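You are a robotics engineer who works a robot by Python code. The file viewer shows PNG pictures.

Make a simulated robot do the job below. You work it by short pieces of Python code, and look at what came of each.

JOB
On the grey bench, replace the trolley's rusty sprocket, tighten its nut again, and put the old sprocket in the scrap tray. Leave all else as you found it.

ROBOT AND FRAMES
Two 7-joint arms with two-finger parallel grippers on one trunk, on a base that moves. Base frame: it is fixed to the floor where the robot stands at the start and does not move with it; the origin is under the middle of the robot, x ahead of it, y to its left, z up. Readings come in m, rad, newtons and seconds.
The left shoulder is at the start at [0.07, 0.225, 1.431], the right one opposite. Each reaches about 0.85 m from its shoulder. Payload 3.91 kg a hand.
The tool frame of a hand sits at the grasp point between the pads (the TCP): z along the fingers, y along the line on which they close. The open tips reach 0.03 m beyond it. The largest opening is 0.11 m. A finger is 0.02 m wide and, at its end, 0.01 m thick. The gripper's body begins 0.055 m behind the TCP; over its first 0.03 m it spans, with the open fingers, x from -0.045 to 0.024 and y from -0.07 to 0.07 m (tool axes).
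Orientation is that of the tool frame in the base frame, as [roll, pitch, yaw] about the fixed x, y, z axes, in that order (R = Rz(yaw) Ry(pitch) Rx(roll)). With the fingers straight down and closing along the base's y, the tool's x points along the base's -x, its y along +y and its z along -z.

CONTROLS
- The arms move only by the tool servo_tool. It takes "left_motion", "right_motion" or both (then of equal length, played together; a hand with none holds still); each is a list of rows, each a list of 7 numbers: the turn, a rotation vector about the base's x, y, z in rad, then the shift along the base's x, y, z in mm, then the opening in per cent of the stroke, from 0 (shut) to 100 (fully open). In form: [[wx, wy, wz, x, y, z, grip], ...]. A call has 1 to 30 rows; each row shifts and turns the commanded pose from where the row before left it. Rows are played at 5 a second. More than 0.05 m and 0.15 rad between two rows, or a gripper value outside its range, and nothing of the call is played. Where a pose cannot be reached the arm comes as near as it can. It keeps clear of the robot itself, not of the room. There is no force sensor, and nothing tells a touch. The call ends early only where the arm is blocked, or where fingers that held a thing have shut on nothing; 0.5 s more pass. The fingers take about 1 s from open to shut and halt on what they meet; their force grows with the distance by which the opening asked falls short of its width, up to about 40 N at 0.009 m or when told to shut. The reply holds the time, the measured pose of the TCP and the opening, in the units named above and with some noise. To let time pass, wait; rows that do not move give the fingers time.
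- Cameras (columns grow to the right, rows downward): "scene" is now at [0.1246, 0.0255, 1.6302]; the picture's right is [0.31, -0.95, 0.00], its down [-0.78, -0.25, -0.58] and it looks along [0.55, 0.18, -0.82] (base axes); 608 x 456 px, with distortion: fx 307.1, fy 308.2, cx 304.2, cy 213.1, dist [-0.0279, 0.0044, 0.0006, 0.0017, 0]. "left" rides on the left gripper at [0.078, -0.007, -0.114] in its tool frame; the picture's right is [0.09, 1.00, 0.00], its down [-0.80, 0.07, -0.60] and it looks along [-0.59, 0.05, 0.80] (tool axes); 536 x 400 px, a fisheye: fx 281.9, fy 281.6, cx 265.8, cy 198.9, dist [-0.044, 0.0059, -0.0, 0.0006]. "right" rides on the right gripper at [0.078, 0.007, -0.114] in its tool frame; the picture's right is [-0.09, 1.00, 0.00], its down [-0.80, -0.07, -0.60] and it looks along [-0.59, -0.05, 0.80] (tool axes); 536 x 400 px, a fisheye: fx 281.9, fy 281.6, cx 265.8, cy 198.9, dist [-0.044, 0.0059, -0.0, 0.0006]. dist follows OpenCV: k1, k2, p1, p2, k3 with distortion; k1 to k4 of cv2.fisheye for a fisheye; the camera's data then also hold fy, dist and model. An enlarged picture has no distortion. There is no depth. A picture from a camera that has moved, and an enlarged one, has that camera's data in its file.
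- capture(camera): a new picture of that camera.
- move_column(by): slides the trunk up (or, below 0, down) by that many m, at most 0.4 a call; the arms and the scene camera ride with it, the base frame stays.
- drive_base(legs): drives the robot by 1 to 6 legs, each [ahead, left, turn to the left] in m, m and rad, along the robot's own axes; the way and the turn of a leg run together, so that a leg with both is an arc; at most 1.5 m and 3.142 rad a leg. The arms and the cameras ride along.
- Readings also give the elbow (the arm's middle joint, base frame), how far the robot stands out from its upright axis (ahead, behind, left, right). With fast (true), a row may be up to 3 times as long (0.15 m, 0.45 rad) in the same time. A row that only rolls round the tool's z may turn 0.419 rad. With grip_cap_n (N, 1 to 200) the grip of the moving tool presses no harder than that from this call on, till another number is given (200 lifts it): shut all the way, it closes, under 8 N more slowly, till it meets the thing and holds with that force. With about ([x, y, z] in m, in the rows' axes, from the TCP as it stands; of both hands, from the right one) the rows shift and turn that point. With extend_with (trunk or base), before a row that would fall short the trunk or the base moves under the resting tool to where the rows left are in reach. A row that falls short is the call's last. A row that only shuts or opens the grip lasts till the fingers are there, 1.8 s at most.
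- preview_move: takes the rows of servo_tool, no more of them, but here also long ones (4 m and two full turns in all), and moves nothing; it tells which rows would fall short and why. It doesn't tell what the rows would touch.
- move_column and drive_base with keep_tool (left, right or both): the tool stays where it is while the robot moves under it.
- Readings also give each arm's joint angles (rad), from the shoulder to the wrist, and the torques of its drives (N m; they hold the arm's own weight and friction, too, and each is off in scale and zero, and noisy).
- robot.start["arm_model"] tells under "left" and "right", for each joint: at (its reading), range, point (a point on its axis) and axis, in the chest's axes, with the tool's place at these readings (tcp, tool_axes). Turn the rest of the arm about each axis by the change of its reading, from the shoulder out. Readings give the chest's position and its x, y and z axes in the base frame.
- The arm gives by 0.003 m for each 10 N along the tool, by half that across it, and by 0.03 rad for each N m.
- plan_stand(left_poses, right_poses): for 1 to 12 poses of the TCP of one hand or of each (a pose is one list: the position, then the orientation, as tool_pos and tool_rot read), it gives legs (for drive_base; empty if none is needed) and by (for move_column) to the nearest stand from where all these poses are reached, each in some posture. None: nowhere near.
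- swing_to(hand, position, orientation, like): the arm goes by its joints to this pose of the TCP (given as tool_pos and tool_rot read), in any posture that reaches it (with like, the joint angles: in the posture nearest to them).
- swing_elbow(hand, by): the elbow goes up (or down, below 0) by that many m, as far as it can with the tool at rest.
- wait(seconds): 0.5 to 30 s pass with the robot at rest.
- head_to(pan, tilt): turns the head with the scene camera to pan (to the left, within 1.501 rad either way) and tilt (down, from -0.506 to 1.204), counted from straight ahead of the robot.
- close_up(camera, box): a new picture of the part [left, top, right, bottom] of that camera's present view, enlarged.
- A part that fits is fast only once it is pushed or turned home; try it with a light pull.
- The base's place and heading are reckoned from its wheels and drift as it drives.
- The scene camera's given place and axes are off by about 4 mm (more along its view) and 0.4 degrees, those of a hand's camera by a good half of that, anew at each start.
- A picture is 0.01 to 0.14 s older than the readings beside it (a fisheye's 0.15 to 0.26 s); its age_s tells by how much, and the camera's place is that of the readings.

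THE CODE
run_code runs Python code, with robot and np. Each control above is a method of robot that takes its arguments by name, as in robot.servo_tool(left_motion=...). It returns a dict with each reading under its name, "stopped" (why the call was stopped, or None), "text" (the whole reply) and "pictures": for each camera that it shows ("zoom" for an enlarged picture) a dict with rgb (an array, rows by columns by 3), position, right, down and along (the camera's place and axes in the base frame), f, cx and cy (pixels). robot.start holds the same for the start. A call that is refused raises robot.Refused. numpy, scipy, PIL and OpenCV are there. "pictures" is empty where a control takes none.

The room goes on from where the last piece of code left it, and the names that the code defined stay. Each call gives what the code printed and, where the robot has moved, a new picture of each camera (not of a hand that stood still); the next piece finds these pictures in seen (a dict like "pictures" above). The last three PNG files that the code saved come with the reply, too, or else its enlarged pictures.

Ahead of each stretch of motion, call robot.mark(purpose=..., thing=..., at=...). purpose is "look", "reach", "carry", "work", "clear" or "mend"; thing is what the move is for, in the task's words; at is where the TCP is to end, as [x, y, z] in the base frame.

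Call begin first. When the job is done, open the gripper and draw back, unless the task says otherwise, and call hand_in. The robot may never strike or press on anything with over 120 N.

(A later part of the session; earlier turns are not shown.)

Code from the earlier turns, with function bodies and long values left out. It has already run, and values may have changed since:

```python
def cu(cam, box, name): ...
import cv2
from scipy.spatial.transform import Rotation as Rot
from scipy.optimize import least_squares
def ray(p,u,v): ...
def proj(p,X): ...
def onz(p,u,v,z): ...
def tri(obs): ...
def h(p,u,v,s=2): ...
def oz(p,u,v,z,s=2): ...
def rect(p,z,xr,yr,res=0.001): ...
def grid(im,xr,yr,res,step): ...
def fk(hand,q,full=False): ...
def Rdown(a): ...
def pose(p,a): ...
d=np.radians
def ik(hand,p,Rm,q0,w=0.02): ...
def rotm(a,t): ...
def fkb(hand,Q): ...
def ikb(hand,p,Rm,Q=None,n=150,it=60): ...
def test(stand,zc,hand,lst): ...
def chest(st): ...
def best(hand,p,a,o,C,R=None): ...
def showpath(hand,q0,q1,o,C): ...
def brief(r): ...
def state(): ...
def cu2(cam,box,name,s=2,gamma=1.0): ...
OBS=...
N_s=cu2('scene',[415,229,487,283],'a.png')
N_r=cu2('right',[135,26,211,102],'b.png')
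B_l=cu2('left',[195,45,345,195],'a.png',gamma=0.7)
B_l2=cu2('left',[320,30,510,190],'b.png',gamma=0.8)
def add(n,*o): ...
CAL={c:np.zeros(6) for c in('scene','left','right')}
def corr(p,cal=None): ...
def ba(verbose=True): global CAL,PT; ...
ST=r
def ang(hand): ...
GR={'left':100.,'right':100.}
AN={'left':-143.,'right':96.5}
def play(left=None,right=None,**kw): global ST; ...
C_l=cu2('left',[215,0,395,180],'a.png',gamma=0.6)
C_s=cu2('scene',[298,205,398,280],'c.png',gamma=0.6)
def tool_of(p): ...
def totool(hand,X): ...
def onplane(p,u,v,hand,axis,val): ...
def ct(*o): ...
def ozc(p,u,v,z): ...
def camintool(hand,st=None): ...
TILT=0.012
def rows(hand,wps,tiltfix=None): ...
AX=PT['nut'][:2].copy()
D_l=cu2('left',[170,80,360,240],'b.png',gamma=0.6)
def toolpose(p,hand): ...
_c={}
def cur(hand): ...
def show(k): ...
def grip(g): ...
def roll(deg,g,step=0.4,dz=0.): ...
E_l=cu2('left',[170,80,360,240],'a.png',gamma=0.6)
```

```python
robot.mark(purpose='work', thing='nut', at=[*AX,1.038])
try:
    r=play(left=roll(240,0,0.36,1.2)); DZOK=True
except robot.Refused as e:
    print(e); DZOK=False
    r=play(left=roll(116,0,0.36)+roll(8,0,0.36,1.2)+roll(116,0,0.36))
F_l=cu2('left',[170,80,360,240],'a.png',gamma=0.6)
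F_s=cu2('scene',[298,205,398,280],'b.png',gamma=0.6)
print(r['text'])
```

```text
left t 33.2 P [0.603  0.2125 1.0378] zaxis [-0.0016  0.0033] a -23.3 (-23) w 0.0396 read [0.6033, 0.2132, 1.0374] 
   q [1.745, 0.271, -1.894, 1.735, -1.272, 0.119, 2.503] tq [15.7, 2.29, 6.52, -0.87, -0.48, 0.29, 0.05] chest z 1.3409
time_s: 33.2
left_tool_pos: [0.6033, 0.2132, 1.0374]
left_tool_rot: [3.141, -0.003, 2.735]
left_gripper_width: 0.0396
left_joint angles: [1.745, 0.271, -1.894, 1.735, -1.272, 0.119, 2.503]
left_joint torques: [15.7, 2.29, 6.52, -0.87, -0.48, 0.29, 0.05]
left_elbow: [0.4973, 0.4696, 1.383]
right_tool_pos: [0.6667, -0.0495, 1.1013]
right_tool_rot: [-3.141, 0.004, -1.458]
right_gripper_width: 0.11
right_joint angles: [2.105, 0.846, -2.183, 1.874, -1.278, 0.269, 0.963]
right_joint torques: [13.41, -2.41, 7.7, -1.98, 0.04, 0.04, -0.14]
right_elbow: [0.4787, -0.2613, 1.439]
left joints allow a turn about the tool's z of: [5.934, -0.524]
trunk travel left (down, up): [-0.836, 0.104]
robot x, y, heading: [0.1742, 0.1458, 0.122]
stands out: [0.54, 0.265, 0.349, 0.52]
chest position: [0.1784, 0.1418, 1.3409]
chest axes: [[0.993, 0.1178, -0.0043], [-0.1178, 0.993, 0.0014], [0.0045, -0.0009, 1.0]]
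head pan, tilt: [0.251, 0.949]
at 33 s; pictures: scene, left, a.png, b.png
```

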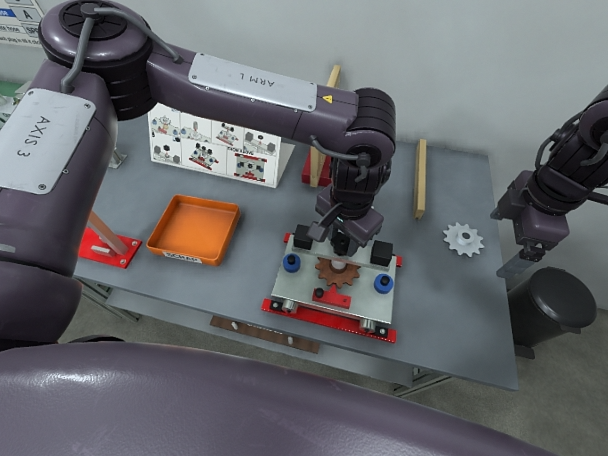

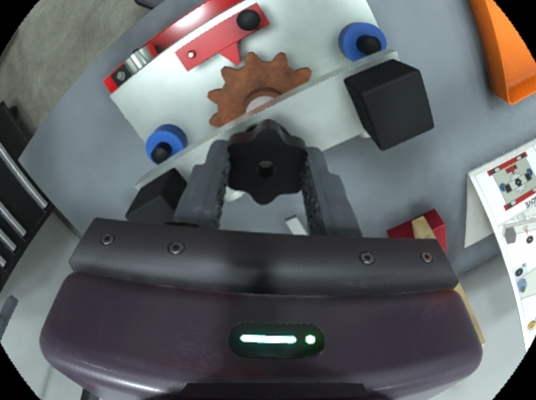

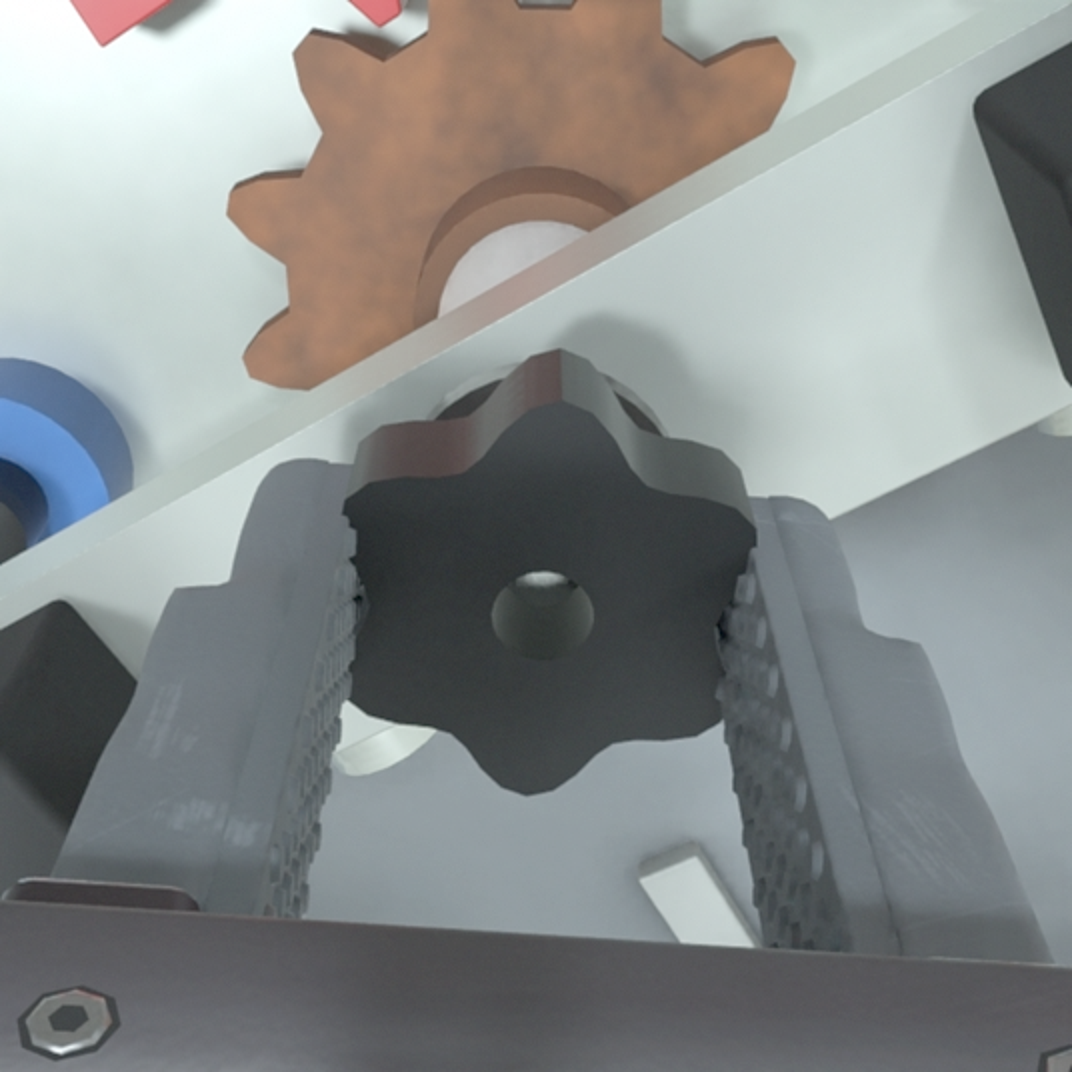

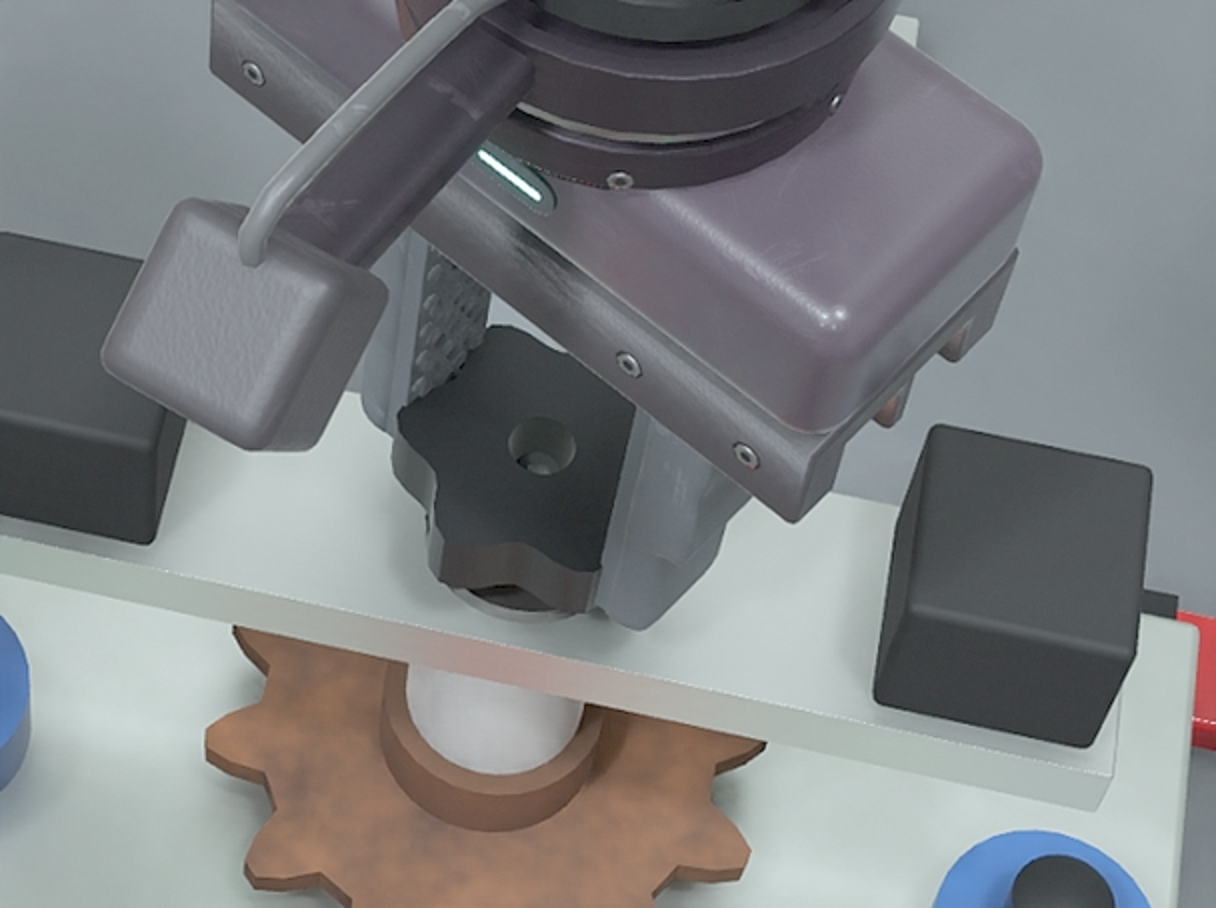

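```python
def tm(ref,img,box,m=40):
    l,t,rr,b=box
    A=cv2.cvtColor((255*(ref['rgb']/255.)**0.6).astype(np.uint8),cv2.COLOR_RGB2GRAY).astype(np.float32); B=cv2.cvtColor((255*(img['rgb']/255.)**0.6).astype(np.uint8),cv2.COLOR_RGB2GRAY).astype(np.float32)
    l0,t0=max(0,l-m),max(0,t-m)
    S=cv2.matchTemplate(B[t0:b+m,l0:rr+m],A[t:b,l:rr],cv2.TM_CCOEFF_NORMED); _,mx,_,(x,y)=cv2.minMaxLoc(S)
    def sub(a,b,c): return 0.5*(a-c)/(a-2*b+c)
    dx=sub(*S[y,x-1:x+2]) if 0<x<S.shape[1]-1 else 0; dy=sub(*S[y-1:y+2,x]) if 0<y<S.shape[0]-1 else 0
    return np.array([x+dx+l0-l,y+dy+t0-t]),mx
pz=(proj(corr(C_s),PT['nut']+[0,0,0.001])-proj(corr(C_s),PT['nut']))[0]; print('px per mm',pz)
def nutrise(img):
    a,m1=tm(C_s,img,(205,200,295,300)); b,m2=tm(C_s,img,(430,300,590,410),10)
    print('rise mm %.2f'%((a-b)@pz/(pz@pz)),a,b,round(m1,2),round(m2,2))
nutrise(F_s)
TURN=300
def stroke(dz):
    global TURN
    play(left=grip(52)+roll(-300,52,0.41)+grip(0))
    play(left=roll(300,0,0.38,dz)); TURN+=300
robot.mark(purpose='work', thing='nut', at=[*AX,1.039])
stroke(1.6)
G_l=cu2('left',[170,80,360,240],'a.png',gamma=0.6,s=1)
G_s=cu2('scene',[298,205,398,280],'b.png',gamma=0.6,s=1)
nutrise(G_s)
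```

```text
px per mm [ 0.3012 -1.5661]
rise mm 1.04 [-0.1412 -2.2692] [-0.0842 -0.5683] 0.85 1.0
left t 38.1 P [0.6034 0.2126 1.039 ] zaxis [-0.003   0.0002] a 36.9 (-323) w 0.0396 read [0.6035, 0.2132, 1.0379] 
   q [2.093, 0.087, -2.304, 1.81, -0.801, 0.36, -2.517] tq [15.06, 3.04, 4.91, -1.92, -0.58, 0.18, 0.16] chest z 1.3419
left t 41.3 P [0.6045 0.2123 1.0386] zaxis [-0.0006  0.002 ] a -23.1 (-23) w 0.0396 read [0.6037, 0.2138, 1.0397] 
   q [1.791, 0.258, -1.941, 1.745, -1.227, 0.152, 2.525] tq [15.12, 3.05, 6.14, -1.17, -0.96, 0.01, 0.11] chest z 1.3414
rise mm 2.28 [-1.0054 -4.2691] [-1.1751 -0.5912] 0.82 1.0
at 41 s; pictures: scene, a.png, b.png
```

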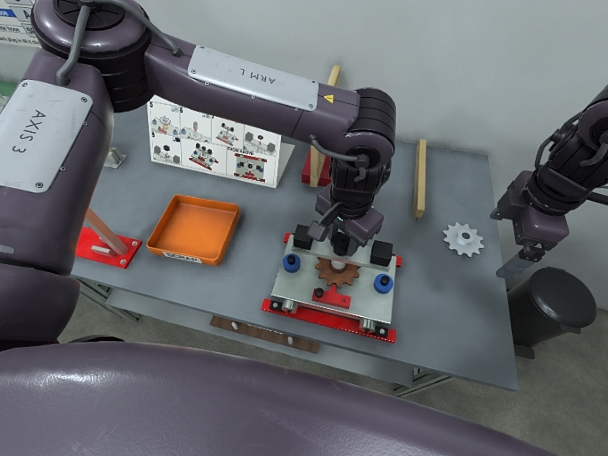

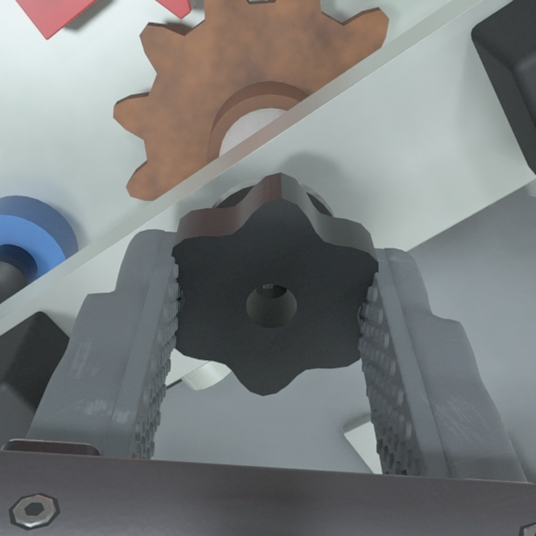

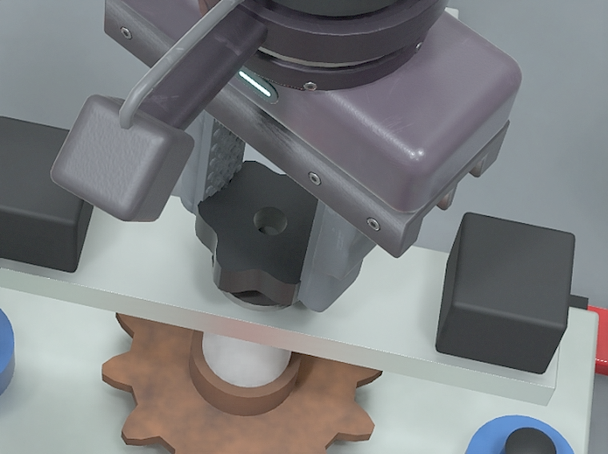

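```python
def nutrise(img):
    a,m1=tm(C_s,img,(205,200,295,300)); b,m2=tm(C_s,img,(430,300,590,410),10)
    v=(a-b)@pz/(pz@pz); print('rise mm %.2f'%v,a,b,round(m1,2),round(m2,2)); return v
def stroke(back,dz):
    global TURN
    r=play(left=grip(52)+roll(-300,52,0.41,back)+grip(0)+roll(300,0,0.38,dz)); TURN+=300
    return r
last=2.28; back=-0.8
for i in range(2):
    robot.mark(purpose='work', thing='nut', at=[*AX,1.036+(last+1.2)/1000])
    r=stroke(back,3.6); back=-2.4
    G_s=cu2('scene',[298,205,398,280],'b.png',gamma=0.6,s=1)
    v=nutrise(G_s); step=v-last; last=v
    if step>2 or r['stopped']: break
G_l=cu2('left',[170,80,360,240],'a.png',gamma=0.6,s=1)
print(TURN)
```

```text
left t 48.8 P [0.6024 0.2126 1.0388] zaxis [ 0.0003 -0.0002] a -23.1 (-23) w 0.0396 read [0.6038, 0.2132, 1.0396] 
   q [1.803, 0.258, -1.955, 1.758, -1.21, 0.155, 2.536] tq [18.53, 3.37, 9.24, -1.14, -0.95, 0.3, 0.12] chest z 1.3401
rise mm 3.59 [-1.6259 -3.8263] [-1.2504  2.0768] 0.8 1.0
left t 56.5 P [0.6024 0.2122 1.0415] zaxis [-0.0051 -0.0023] a -23.1 (-23) w 0.0396 read [0.6031, 0.2135, 1.0415] 
   q [1.812, 0.26, -1.957, 1.756, -1.208, 0.171, 2.532] tq [17.66, 2.52, 8.0, -0.81, -1.02, 0.3, 0.15] chest z 1.3393
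rise mm 4.76 [-1.2326 -8.1578] [-1.385  -0.4619] 0.81 0.99
1200
at 56 s; pictures: scene, b.png, a.png
```

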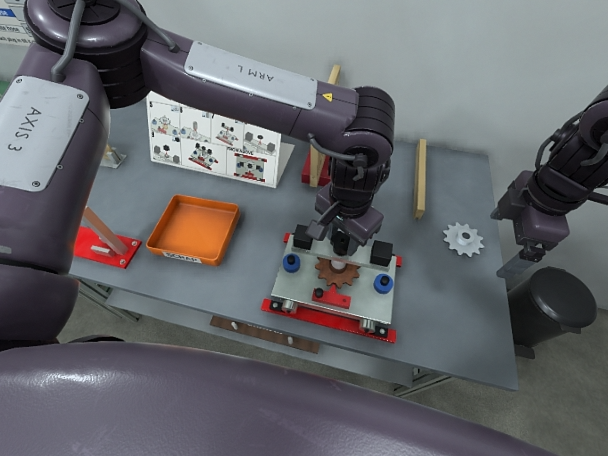

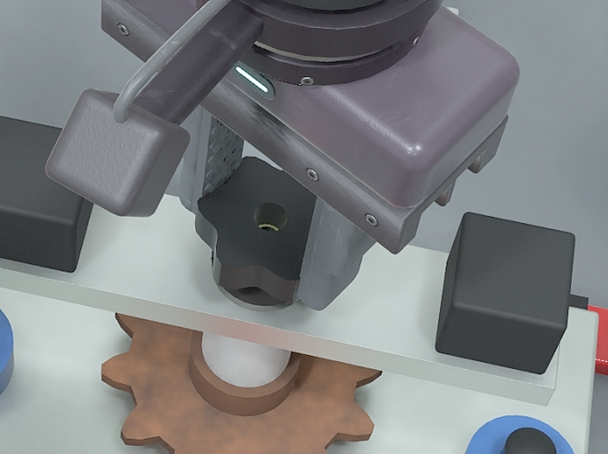

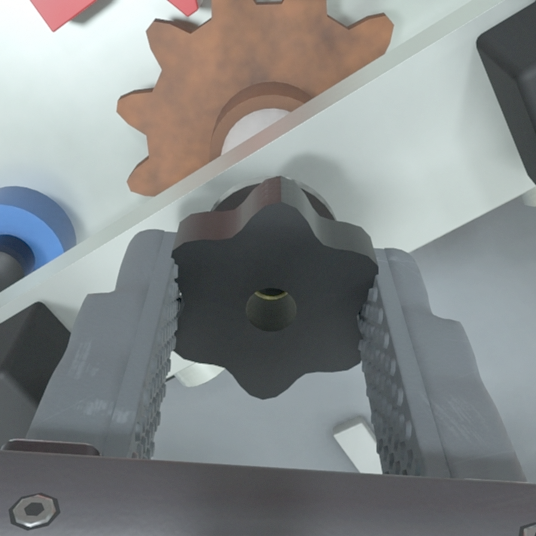

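```python
for i in range(3):
    robot.mark(purpose='work', thing='nut', at=[*AX,1.036+(last+1.25)/1000])
    r=stroke(back,3.7); back=-2.45
    G_s=cu2('scene',[298,205,398,280],'b.png',gamma=0.6,s=1)
    v=nutrise(G_s); step=v-last; last=v
    if step>1.9 or step<0.7 or r['stopped']: break
G_l=cu2('left',[170,80,360,240],'a.png',gamma=0.6,s=1)
print(TURN)
```

```text
left t 64.2 P [0.6028 0.2137 1.046 ] zaxis [-0.0051  0.0024] a -23.1 (-23) w 0.0396 read [0.6026, 0.2141, 1.0451] 
   q [1.82, 0.257, -1.951, 1.756, -1.216, 0.178, 2.536] tq [16.15, 1.7, 8.15, -1.62, -0.19, 0.15, 0.13] chest z 1.3392
rise mm 8.57 [ -0.1742 -15.5042] [ 0.7315 -1.4057] 0.86 1.0
1500
at 64 s; pictures: scene, left, b.png, a.png
```

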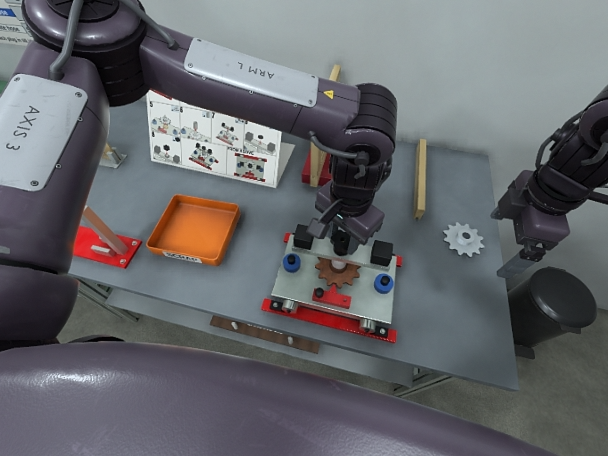

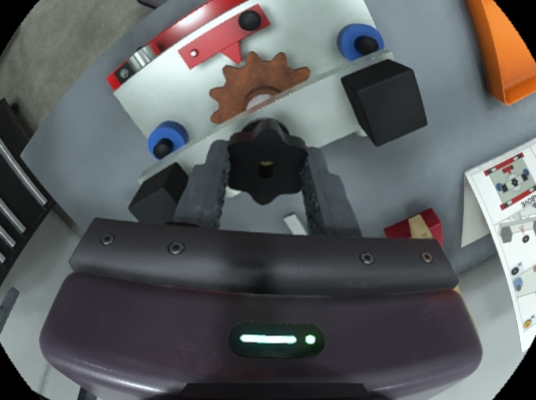

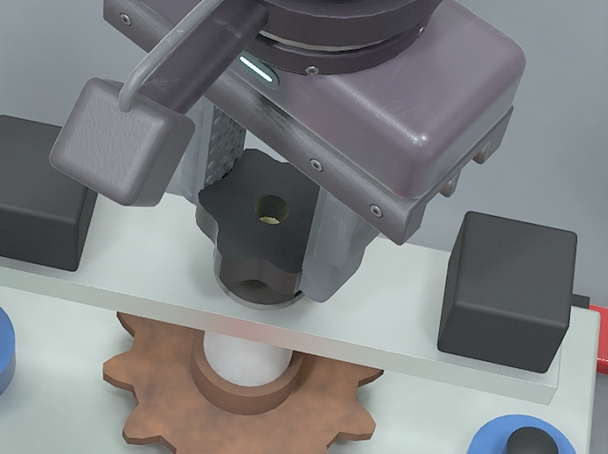

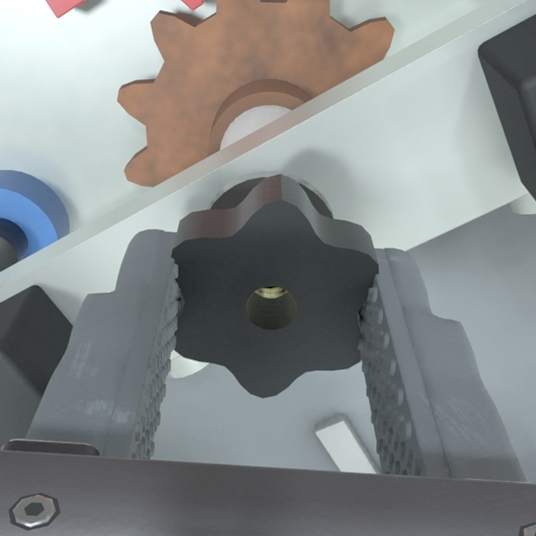

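```python
NUT_FREE=cur('left'); NUT_FREE_IMG=G_l; NUT_FREE_S=G_s
P0=cur('left')[0]
robot.mark(purpose='carry', thing='nut', at=[0.52,0.425,0.892])
r=play(left=[[0,0,0,0,0,z,0] for z in (3,4,5,8,12,14)])
H_l=cu2('left',[190,50,340,200],'a.png',gamma=0.6)
H_s=cu2('scene',[298,195,398,270],'b.png',gamma=0.6)
H_r=cu2('right',[100,25,260,235],'c.png',gamma=0.8)
```

```text
left t 65.7 P [0.6037 0.2137 1.0912] zaxis [-0.0022  0.0019] a -23.3 (-23) w 0.0396 read [0.6027, 0.2133, 1.0922] 
   q [1.932, 0.267, -1.929, 1.789, -1.244, 0.281, 2.555] tq [15.81, 1.99, 7.8, -2.49, -0.17, 0.05, 0.09] chest z 1.3404
at 66 s; pictures: scene, left, a.png, b.png, c.png
```

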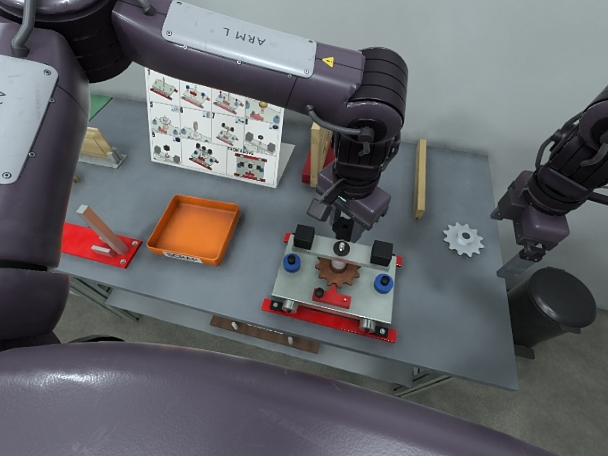

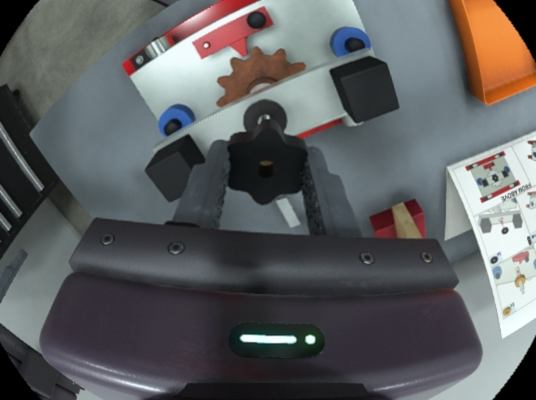

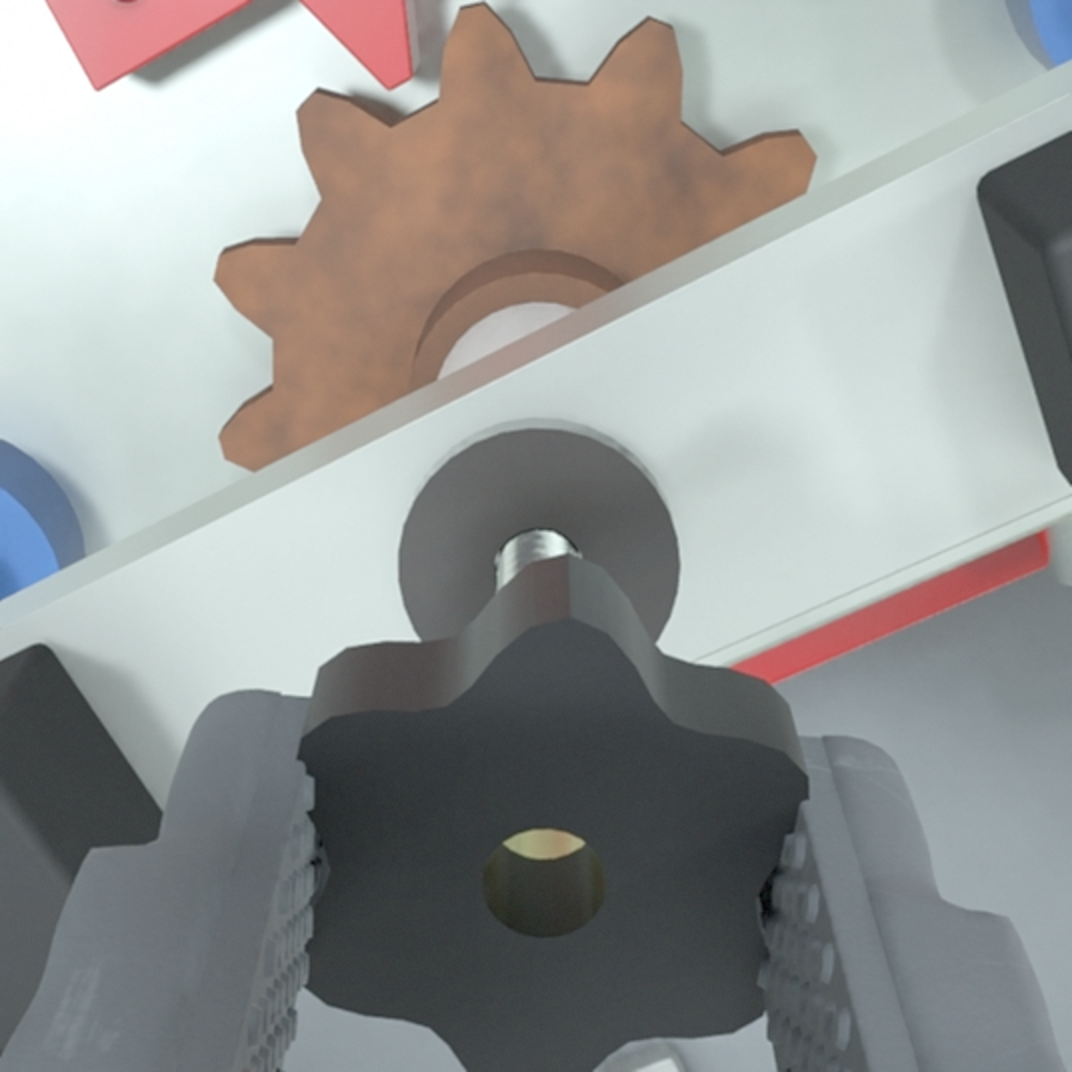

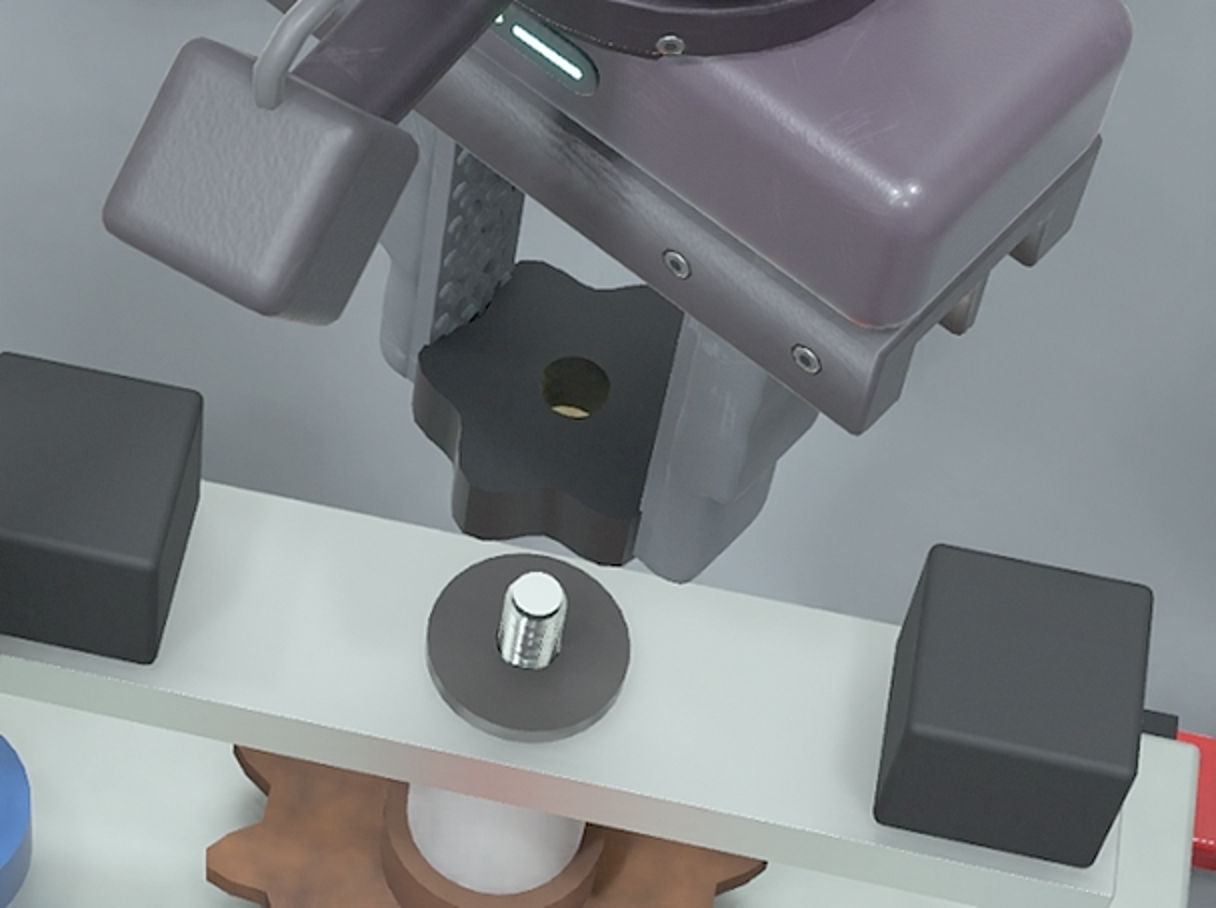

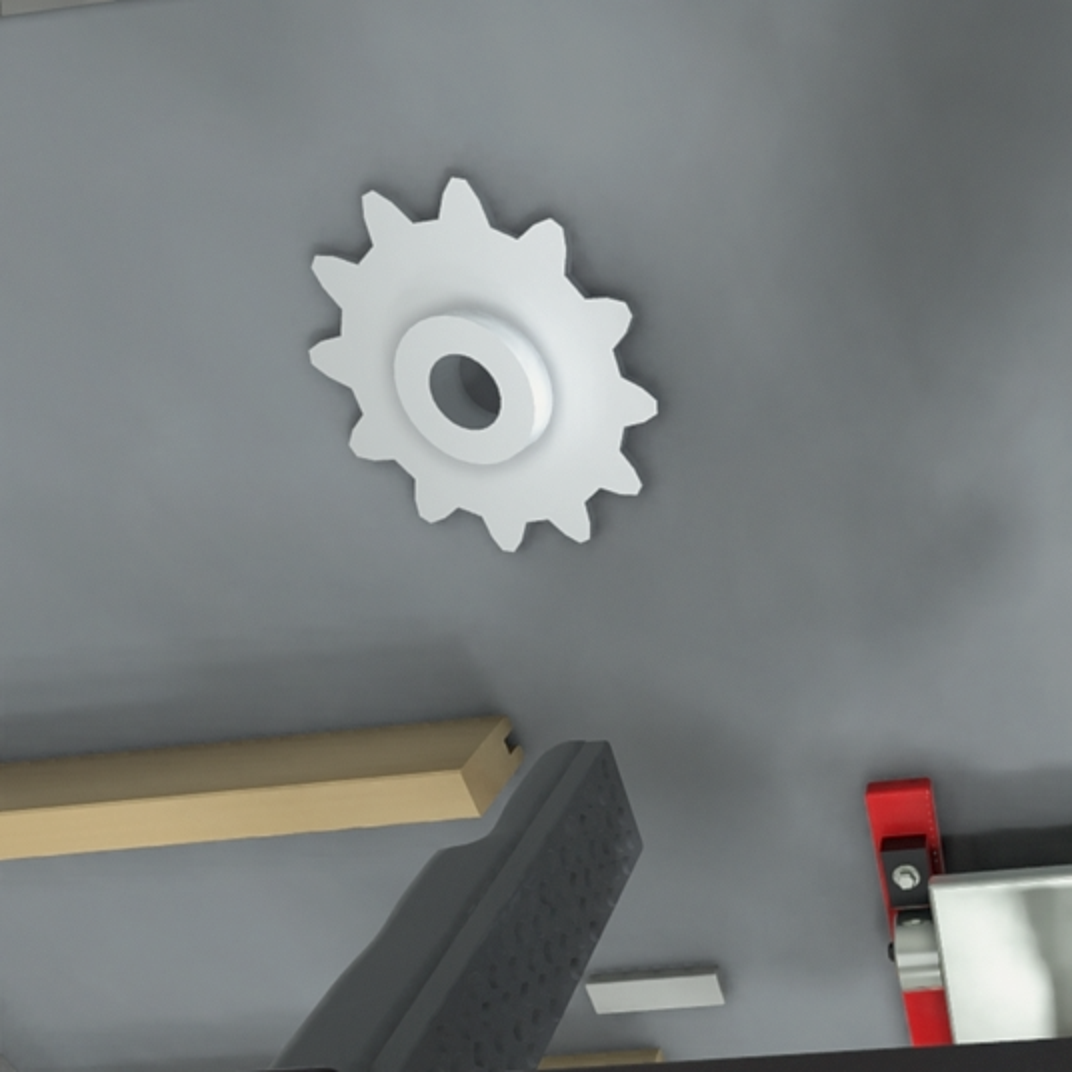

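```python
add('newbore',h(H_r,465,391)); add('boltFR',h(H_r,907,879)); add('plateFR',h(H_r,930,883))
add('pawlFR',h(H_l,97,91),h(F_l,102,47)); add('pawltip',h(H_l,401,84),h(F_l,391,22),h(E_l,821,291)); add('pin',h(E_l,1034,108)); add('pawlFL',h(E_l,900,507)); add('pawlFR',h(E_l,969,15))
add('nt1',h(N_s,711,734),h(N_r,914,653),h(H_r,656,406),h(B_l2,503,763))
add('nt2',h(N_s,305,464),h(N_r,473,879),h(H_r,426,520),h(B_l2,563,574))
add('nt3',h(N_s,513,186),h(N_r,270,370),h(H_r,314,262),h(B_l2,716,584))
for k in('nt1','nt2','nt3'): print(k,tri([(corr(p),u,v) for p,u,v in OBS[k]]))
for p,l in ((N_s,[(711,734),(543,704),(393,600),(305,464),(303,327),(379,229),(513,186),(671,214),(816,304),(910,437),(924,577),(850,688)]),(N_r,[(914,653),(866,462),(733,295),(552,210),(380,240),(270,370),(252,556),(323,739),(456,878),(615,942),(766,920),(874,818)])):
    X=np.array([ozc(p,u,v,0.860) for u,v in l]); c=X.mean(0); print(c,np.linalg.norm(X-c,axis=1).mean(),np.round(np.degrees(np.arctan2(X[:,1]-c[1],X[:,0]-c[0])),1))
```

```text
nt1 (array([ 0.7613, -0.0655,  0.8834]), [11.2, 4.7, 2.5, 5.4])
nt2 (array([ 0.8387, -0.021 ,  0.8425]), [26.0, 14.0, 17.4, 6.6])
nt3 (array([ 0.8823, -0.0802,  0.8273]), [29.9, 12.5, 10.7, 11.9])
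[ 0.8174 -0.0623  0.86  ] 0.05155139954045366 [-156.2  174.1  143.6  113.8   83.7   54.    23.7   -6.1  -36.   -66.1
  -96.  -126.6]
[ 0.819  -0.0627  0.86  ] 0.05158513970359104 [ 173.9 -156.2 -125.9  -95.9  -66.1  -36.1   -6.    23.7   53.9   83.9
  114.1  144. ]
at 66 s; pictures: none, as the robot has not moved
```

```python
for k in('nt1','nt2','nt3'): del OBS[k]
TE=[(N_s,[(711,734),(543,704),(393,600),(305,464),(303,327),(379,229),(513,186),(671,214),(816,304),(910,437),(924,577),(850,688)]),(N_r,[(914,653),(866,462),(733,295),(552,210),(380,240),(270,370),(252,556),(323,739),(456,878),(615,942),(766,920),(874,818)]),(H_r,[(656,406),(458,178),(310,356),(510,550)]),(B_l2,[(503,763),(563,574),(716,584),(470,688),(628,544),(550,766),(708,637),(473,737),(687,548),(603,744)])]
for p,l in TE:
    for u,v in l:
        X=ozc(p,u,v,0.86)-[0.819,-0.0627,0]; k=int(round((np.degrees(np.arctan2(X[1],X[0]))+6)/30))%12
        if k%3==0: add('nt%d'%k,h(p,u,v))
SN={}
def skey(p): return (p['cam'],)+tuple(np.round(p['position'],4))
def Mof(p):
    M=np.array([p['right'],p['down'],p['along']],float).T; U,_,Vt=np.linalg.svd(M); return U@Vt
def corr(p,cal=None):
    c=CAL[p['cam']]+SN.get(skey(p),0); M=Mof(p)
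    q=dict(p); q['position']=np.array(p['position'])+M@c[:3]; q['right'],q['down'],q['along']=(M@Rot.from_rotvec(c[3:]).as_matrix()).T
    return q
def ba(verbose=True,only=None):
    global CAL,PT,SN
    names=[n for n in OBS if len({skey(o[0]) for o in OBS[n]})>1]; cams=list(CAL)
    ob=[(i,p,u,v) for i,n in enumerate(names) for p,u,v in OBS[n]]
    sk=list(dict.fromkeys(skey(o[1]) for o in ob))
    ip=np.array([o[0] for o in ob]); isn=np.array([sk.index(skey(o[1])) for o in ob]); ic=np.array([cams.index(o[1]['cam']) for o in ob])
    M=np.array([Mof(o[1]) for o in ob]); O=np.array([o[1]['position'] for o in ob]); D=np.einsum('nji,nj->ni',M,np.array([ray(*o[1:])[1] for o in ob]))
    ns=len(sk); pri=np.array([[.003,.003,.005,.005,.005,.005]])*np.array([[1],[.55],[.55]])
    x0=np.r_[np.zeros(18+6*ns),np.concatenate([tri(OBS[n])[0] for n in names])]
    def f(x,rep=False):
        cal=x[:18].reshape(3,6); sn=x[18:18+6*ns].reshape(ns,6); X=x[18+6*ns:].reshape(-1,3)
        c=cal[ic]+sn[isn]; V=np.einsum('nji,nj->ni',M,X[ip]-O)-c[:,:3]
        e=np.cross(Rot.from_rotvec(c[:,3:]).apply(D),V)
        if rep: return np.linalg.norm(e,axis=1)*1000
        return np.r_[(cal/pri).ravel(),(sn/np.array([.0006]*3+[.0015]*3)).ravel(),(e/(0.0001+0.0004*np.linalg.norm(V,axis=1))[:,None]).ravel()]
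    s=least_squares(f,x0,loss='soft_l1',f_scale=2.5,x_scale=0.001,max_nfev=40)
    CAL={c:s.x[6*i:6*i+6] for i,c in enumerate(cams)}; SN={k:s.x[18+6*i:24+6*i] for i,k in enumerate(sk)}
    PT={n:s.x[18+6*ns+3*i:][:3] for i,n in enumerate(names)}
    sd=np.sqrt(np.diag(np.linalg.inv(s.jac.T@s.jac)))*1000
    if verbose:
        for i,c in enumerate(cams): print(c,np.round(CAL[c]*1000,1),'+-',np.round(sd[6*i:6*i+6],1))
        print('snap rms',np.round(np.sqrt((np.array(list(SN.values()))**2).mean(0))*1000,2))
        e=f(s.x,True)
        for i,n in enumerate(names):
            if only is None or n in only or e[ip==i].max()>0.8: print(n,PT[n],np.round(sd[18+6*ns+3*i:][:3],1),' '.join(cams[c][0]+'%.1f'%v for c,v in zip(ic[ip==i],e[ip==i])))
ba()
def zon(p,u,v,xy):
    o,dd=ray(*h(corr(p),u,v)); t=(np.array(xy)-o[:2])@dd[:2]/(dd[:2]@dd[:2]); return o+t*dd
T=ozc(N_s,711,734,PT['nt6'][2]); print('tooth bottom',zon(N_s,703,749,T[:2]))
print('stud top',zon(H_s,538,593,PT['nut'][:2]),'washer',ct((H_s,528,641),(H_l,539,568)))
print('washer dia',np.linalg.norm(ozc(H_s,427,636,0.996)-ozc(H_s,630,646,0.996)),'stud top dia',np.linalg.norm(ozc(H_s,513,593,1.012)-ozc(H_s,562,595,1.012)),'stud',np.linalg.norm(ozc(H_s,503,620,1.005)-ozc(H_s,564,630,1.005)))
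```

```text
scene [ 0.5  1.3 -5.8  2.3 -0.8 -1.8] +- [1.4 1.6 2.  2.3 2.1 1.9]
left [-0.2  0.7  2.5  2.4 -0.5  3. ] +- [0.5 1.  1.4 1.5 1.4 1.5]
right [ 0.5 -0.9 -2.1 -1.8  0.3  0.5] +- [1.  1.3 1.7 2.3 2.  1.8]
snap rms [0.7  1.17 0.4  0.81 1.32 6.81]
nut [0.603  0.2125 1.0204] [0.4 0.4 1.7] s0.4 l0.5 l0.1 s0.2 l0.0 l0.0 s0.2 l0.1
boltL [0.4829 0.3158 0.8759] [0.6 0.6 1.8] s0.2 l0.3 s0.2 l0.2
boltR [0.5132 0.0813 0.8753] [0.6 0.7 1.8] s0.2 r0.0 s0.2
pin [0.5328 0.1748 0.9202] [0.5 0.5 1.8] s0.3 r0.5 l0.3 l0.2 s0.1 l0.2 l0.8
pawlNR [0.5234 0.1621 0.9162] [0.5 0.5 1.8] s0.5 r0.2 l0.1 s0.2 l0.1
pawlFR [0.545  0.1645 0.9159] [0.5 0.5 1.8] s0.1 r0.4 l0.7 l0.7 s0.1 l0.3 l0.4 l1.0 l1.3
pawltip [0.5572 0.2066 0.9168] [0.4 0.5 1.9] s0.4 r1.8 s0.5 l0.4 l0.5 l0.6 l1.2
barNRtop [0.5956 0.111  0.9911] [0.5 0.6 1.7] s0.1 r0.1 s0.2 s0.2
barNLtop [0.5693 0.3078 0.9918] [0.5 0.5 1.7] s0.6 l0.3 s0.5 l0.2
plateFR [0.684  0.0918 0.8979] [0.6 0.7 1.9] s0.2 r0.5 r0.4
plateNR [0.5269 0.0721 0.8983] [0.6 0.7 1.8] s0.8 r0.4 l0.1
newbore [ 0.8235 -0.0662  0.8717] [1.  1.1 2.1] s0.1 r0.1 l0.3 l0.2 r0.1
pawlFL [0.5342 0.2434 0.917 ] [0.5 0.5 1.7] l0.7 s0.3 s0.2 l0.3 l0.1 l0.2 l3.6
boltFR [0.6943 0.1053 0.8751] [0.6 0.6 1.9] l0.0 r0.5 r0.4
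pawlNL [0.5132 0.2409 0.9162] [0.5 0.5 1.9] l0.0 s0.5 s0.4
nt6 [ 0.7711 -0.0607  0.8572] [0.9 1.  2.1] s0.8 r0.2 r0.1 l0.5
nt3 [ 0.8285 -0.0142  0.8567] [1.  0.9 2.1] s0.4 r0.0 r0.4 l0.8
nt0 [ 0.8754 -0.0716  0.8557] [1.3 1.1 2.2] s0.1 r0.2 r0.1 l0.2
nt9 [ 0.818  -0.118   0.8548] [1.1 1.3 2.3] s0.6 r0.3 r0.2 l2.1
tooth bottom [ 0.7744 -0.0874  0.8525]
stud top [0.603  0.2126 1.0128] washer (array([0.6045, 0.2126, 0.9947]), [0.4, 0.4])
washer dia 0.03384026953131142 stud top dia 0.007997118137051064 stud 0.010097840936527632
at 66 s; pictures: none, as the robot has not moved
```

```python
nm={skey(v):k for k,v in list(globals().items()) if isinstance(v,dict) and 'cam' in v and 'position' in v and len(k)>1}
for k,v in SN.items(): print(nm.get(k),np.round(v*1000,1))
for n in ('pin','pawlFR','pawlFL','pawltip'):
    for pn in ('E_l','F_l','H_l'):
        p=globals()[pn]; print(n,pn,proj(p,PT[n])[0]*2+0.5,[(2*u+.5,2*v+.5) for q,u,v in OBS[n] if q is p])
```

```text
N_s [-0.1  0.1 -0.1  0.3 -0.2 -0.6]
A_l2 [-0.2 -0.4  0.   1.3  1.  -1. ]
B_l2 [ 1.5 -0.1  0.  -0.3  2.6 -0.1]
B_s [ 0.1 -0.   0.  -0.2  0.2  0.1]
C_l2 [-1.2 -0.2 -0.2 -0.8 -1.2 -3.1]
C_s [-0.  -0.  -0.   0.1  0.   0.4]
D_l [-0.2  0.2 -0.6  0.7  0.3 -0.3]
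N_r [-0.1 -0.4 -0.1  0.1  0.2 -0.5]
E_l [-0.2  3.9  1.2 -1.5 -3.3 23.2]
H_l [-0.6 -0.1  0.2 -0.1 -0.5 -1. ]
F_l [ 1.3 -1.  -0.4  1.4  0.6  2.1]
H_r [ 0.2  0.2 -0.  -0.7 -0.1  0.6]
pin E_l [1036.6808  164.718 ] [(1034.0, 108.0)]
pin F_l [130.1448 -74.5049] []
pin H_l [116.953 -13.356] []
pawlFR E_l [980.8552  70.7604] [(969.0, 15.0)]
pawlFR F_l [114.6546  35.663 ] [(102.0, 47.0)]
pawlFR H_l [ 97.1695 101.7736] [(97.0, 91.0)]
pawlFL E_l [873.5867 542.719 ] [(900.0, 507.0)]
pawlFL F_l [ 594.2962 -249.7641] []
pawlFL H_l [ 587.395 -191.101] []
pawltip E_l [817.6389 324.8453] [(821.0, 291.0)]
pawltip F_l [404.0955  24.5537] [(391.0, 22.0)]
pawltip H_l [394.043   90.2852] [(401.0, 84.0)]
at 66 s; pictures: none, as the robot has not moved
```

```python
for n in OBS: OBS[n]=[o for o in OBS[n] if not any(o[0] is q for q in (D_l,E_l,F_l,H_l))]
OBS['nt9']=[o for o in OBS['nt9'] if o[0] is not B_l2]
ba(only=('nut','newbore','nt0','nt6','barNRtop','barNLtop','pawltip'))
_r={'left':[],'right':[]}
def cur(hand):
    key=(hand,id(ST),ST['time_s'])
    if key not in _c:
        Pc,Rc=toolpose(robot.capture(camera=hand)['pictures'][hand],hand)
        Ps=[np.array(s[hand+'_tool_pos']) for s in ST.get('prev',[])+[ST]]; Rs=[Rot.from_euler('xyz',s[hand+'_tool_rot']) for s in ST.get('prev',[])+[ST]]
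        w=np.r_[np.ones(len(Ps)),0.3]
        _c[key]=(np.average(Ps+[Pc],0,w),Rot.concatenate(Rs+[Rc]).mean(w))
    return _c[key][0].copy(),_c[key][1]
def settle(*hands):
    global ST
    prev={k:v for k,v in ST.items() if k not in('pictures','prev')}
    ST=robot.wait(seconds=0.5); ST['prev']=[prev]
    for k in hands: show(k)
AX=np.array([0.6031,0.2130])
NP=np.array([0.52,0.425])
robot.mark(purpose='carry', thing='nut', at=[*NP,0.891])
Lr=rows('left',[([0.595,0.235,1.094],None,0,0.03),([0.53,0.40,1.085],None,0,0.045),([*NP,1.04],None,0,0.03),([*NP,0.92],None,0,0.04),([*NP,0.900],None,0,0.011)])
Rr=rows('right',[([0.66,-0.02,1.10],97.2,90,0.011),([0.61,0.185,1.09],97.2,60,0.025),([*AX,1.065],97.2,58,0.014)])
print(len(Lr),len(Rr))
r=play(left=Lr,right=Rr)
settle('left','right')
I_r=cu2('right',[175,20,395,240],'a.png',gamma=0.7)
I_l=cu2('left',[0,60,330,240],'b.png',gamma=0.7)
I_s=cu2('scene',[185,235,285,310],'c.png',gamma=0.7,s=1)
```

```text
scene [-0.5  1.4 -4.6  2.  -1.3 -1.2] +- [1.4 1.6 2.  2.3 2.1 1.9]
left [ 0.2  0.2  2.4  1.6 -0.4  1.6] +- [0.5 1.  1.4 1.5 1.4 1.6]
right [ 1.1  0.5 -0.3 -2.3  1.5  0.9] +- [1.1 1.3 1.7 2.3 2.1 1.9]
snap rms [0.15 0.27 0.08 0.89 0.5  0.54]
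nut [0.6022 0.2138 1.0207] [0.5 0.5 1.6] s0.3 l0.4 l0.0 s0.2 l0.0 l0.0 s0.2
pawltip [0.5569 0.208  0.9158] [0.5 0.5 1.8] s0.2 r0.4 s0.5 l0.3
barNRtop [0.5947 0.1127 0.9914] [0.6 0.6 1.7] s0.1 r0.1 s0.2 s0.2
barNLtop [0.5684 0.309  0.9923] [0.5 0.5 1.7] s0.6 l0.4 s0.5 l0.3
newbore [ 0.8217 -0.0639  0.8724] [1.1 1.2 2.1] s0.1 r0.1 l0.3 l0.2 r0.1
nt6 [ 0.7695 -0.0585  0.8578] [1.  1.1 2.1] s0.8 r0.1 r0.2 l0.2
nt0 [ 0.8734 -0.0693  0.8563] [1.4 1.2 2.2] s0.1 r0.2 r0.2 l0.5
12 15
left t 70.2 P [0.5196 0.4257 0.8992] zaxis [-0.0028 -0.0011] a -23.2 (-23) w 0.0396 read [0.5197, 0.4259, 0.8991] 
   q [1.527, 0.918, -2.157, 1.937, -0.99, -0.237, 2.004] tq [12.75, 1.19, 6.73, 1.6, -0.04, 0.09, 0.12] chest z 1.3409
right t 70.2 P [0.6043 0.216  1.0661] zaxis [-0.0034  0.0004] a 97.3 (97) w 0.063 read [0.6045, 0.2163, 1.0658] 
   q [1.871, 0.127, -1.943, 1.676, -1.208, 0.26, 1.531] tq [15.32, 1.47, 7.89, -2.2, -0.03, 0.12, -0.08] chest z 1.3409
left t 70.7 P [0.5198 0.4257 0.8991] zaxis [-0.0029 -0.0014] a -23.2 (-23) w 0.0396 read [0.52, 0.4258, 0.899] 
   q [1.527, 0.918, -2.157, 1.937, -0.99, -0.236, 2.005] tq [13.06, 0.96, 6.32, 2.05, -0.07, 0.03, 0.09] chest z 1.3409
right t 70.7 P [0.6044 0.2162 1.066 ] zaxis [-0.0035  0.    ] a 97.3 (97) w 0.063 read [0.6045, 0.2164, 1.0658] 
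   q [1.871, 0.127, -1.943, 1.676, -1.208, 0.26, 1.531] tq [15.21, 1.52, 7.82, -1.84, -0.02, 0.1, -0.12] chest z 1.3409
at 71 s; pictures: scene, right, left, a.png, b.png, c.png
```

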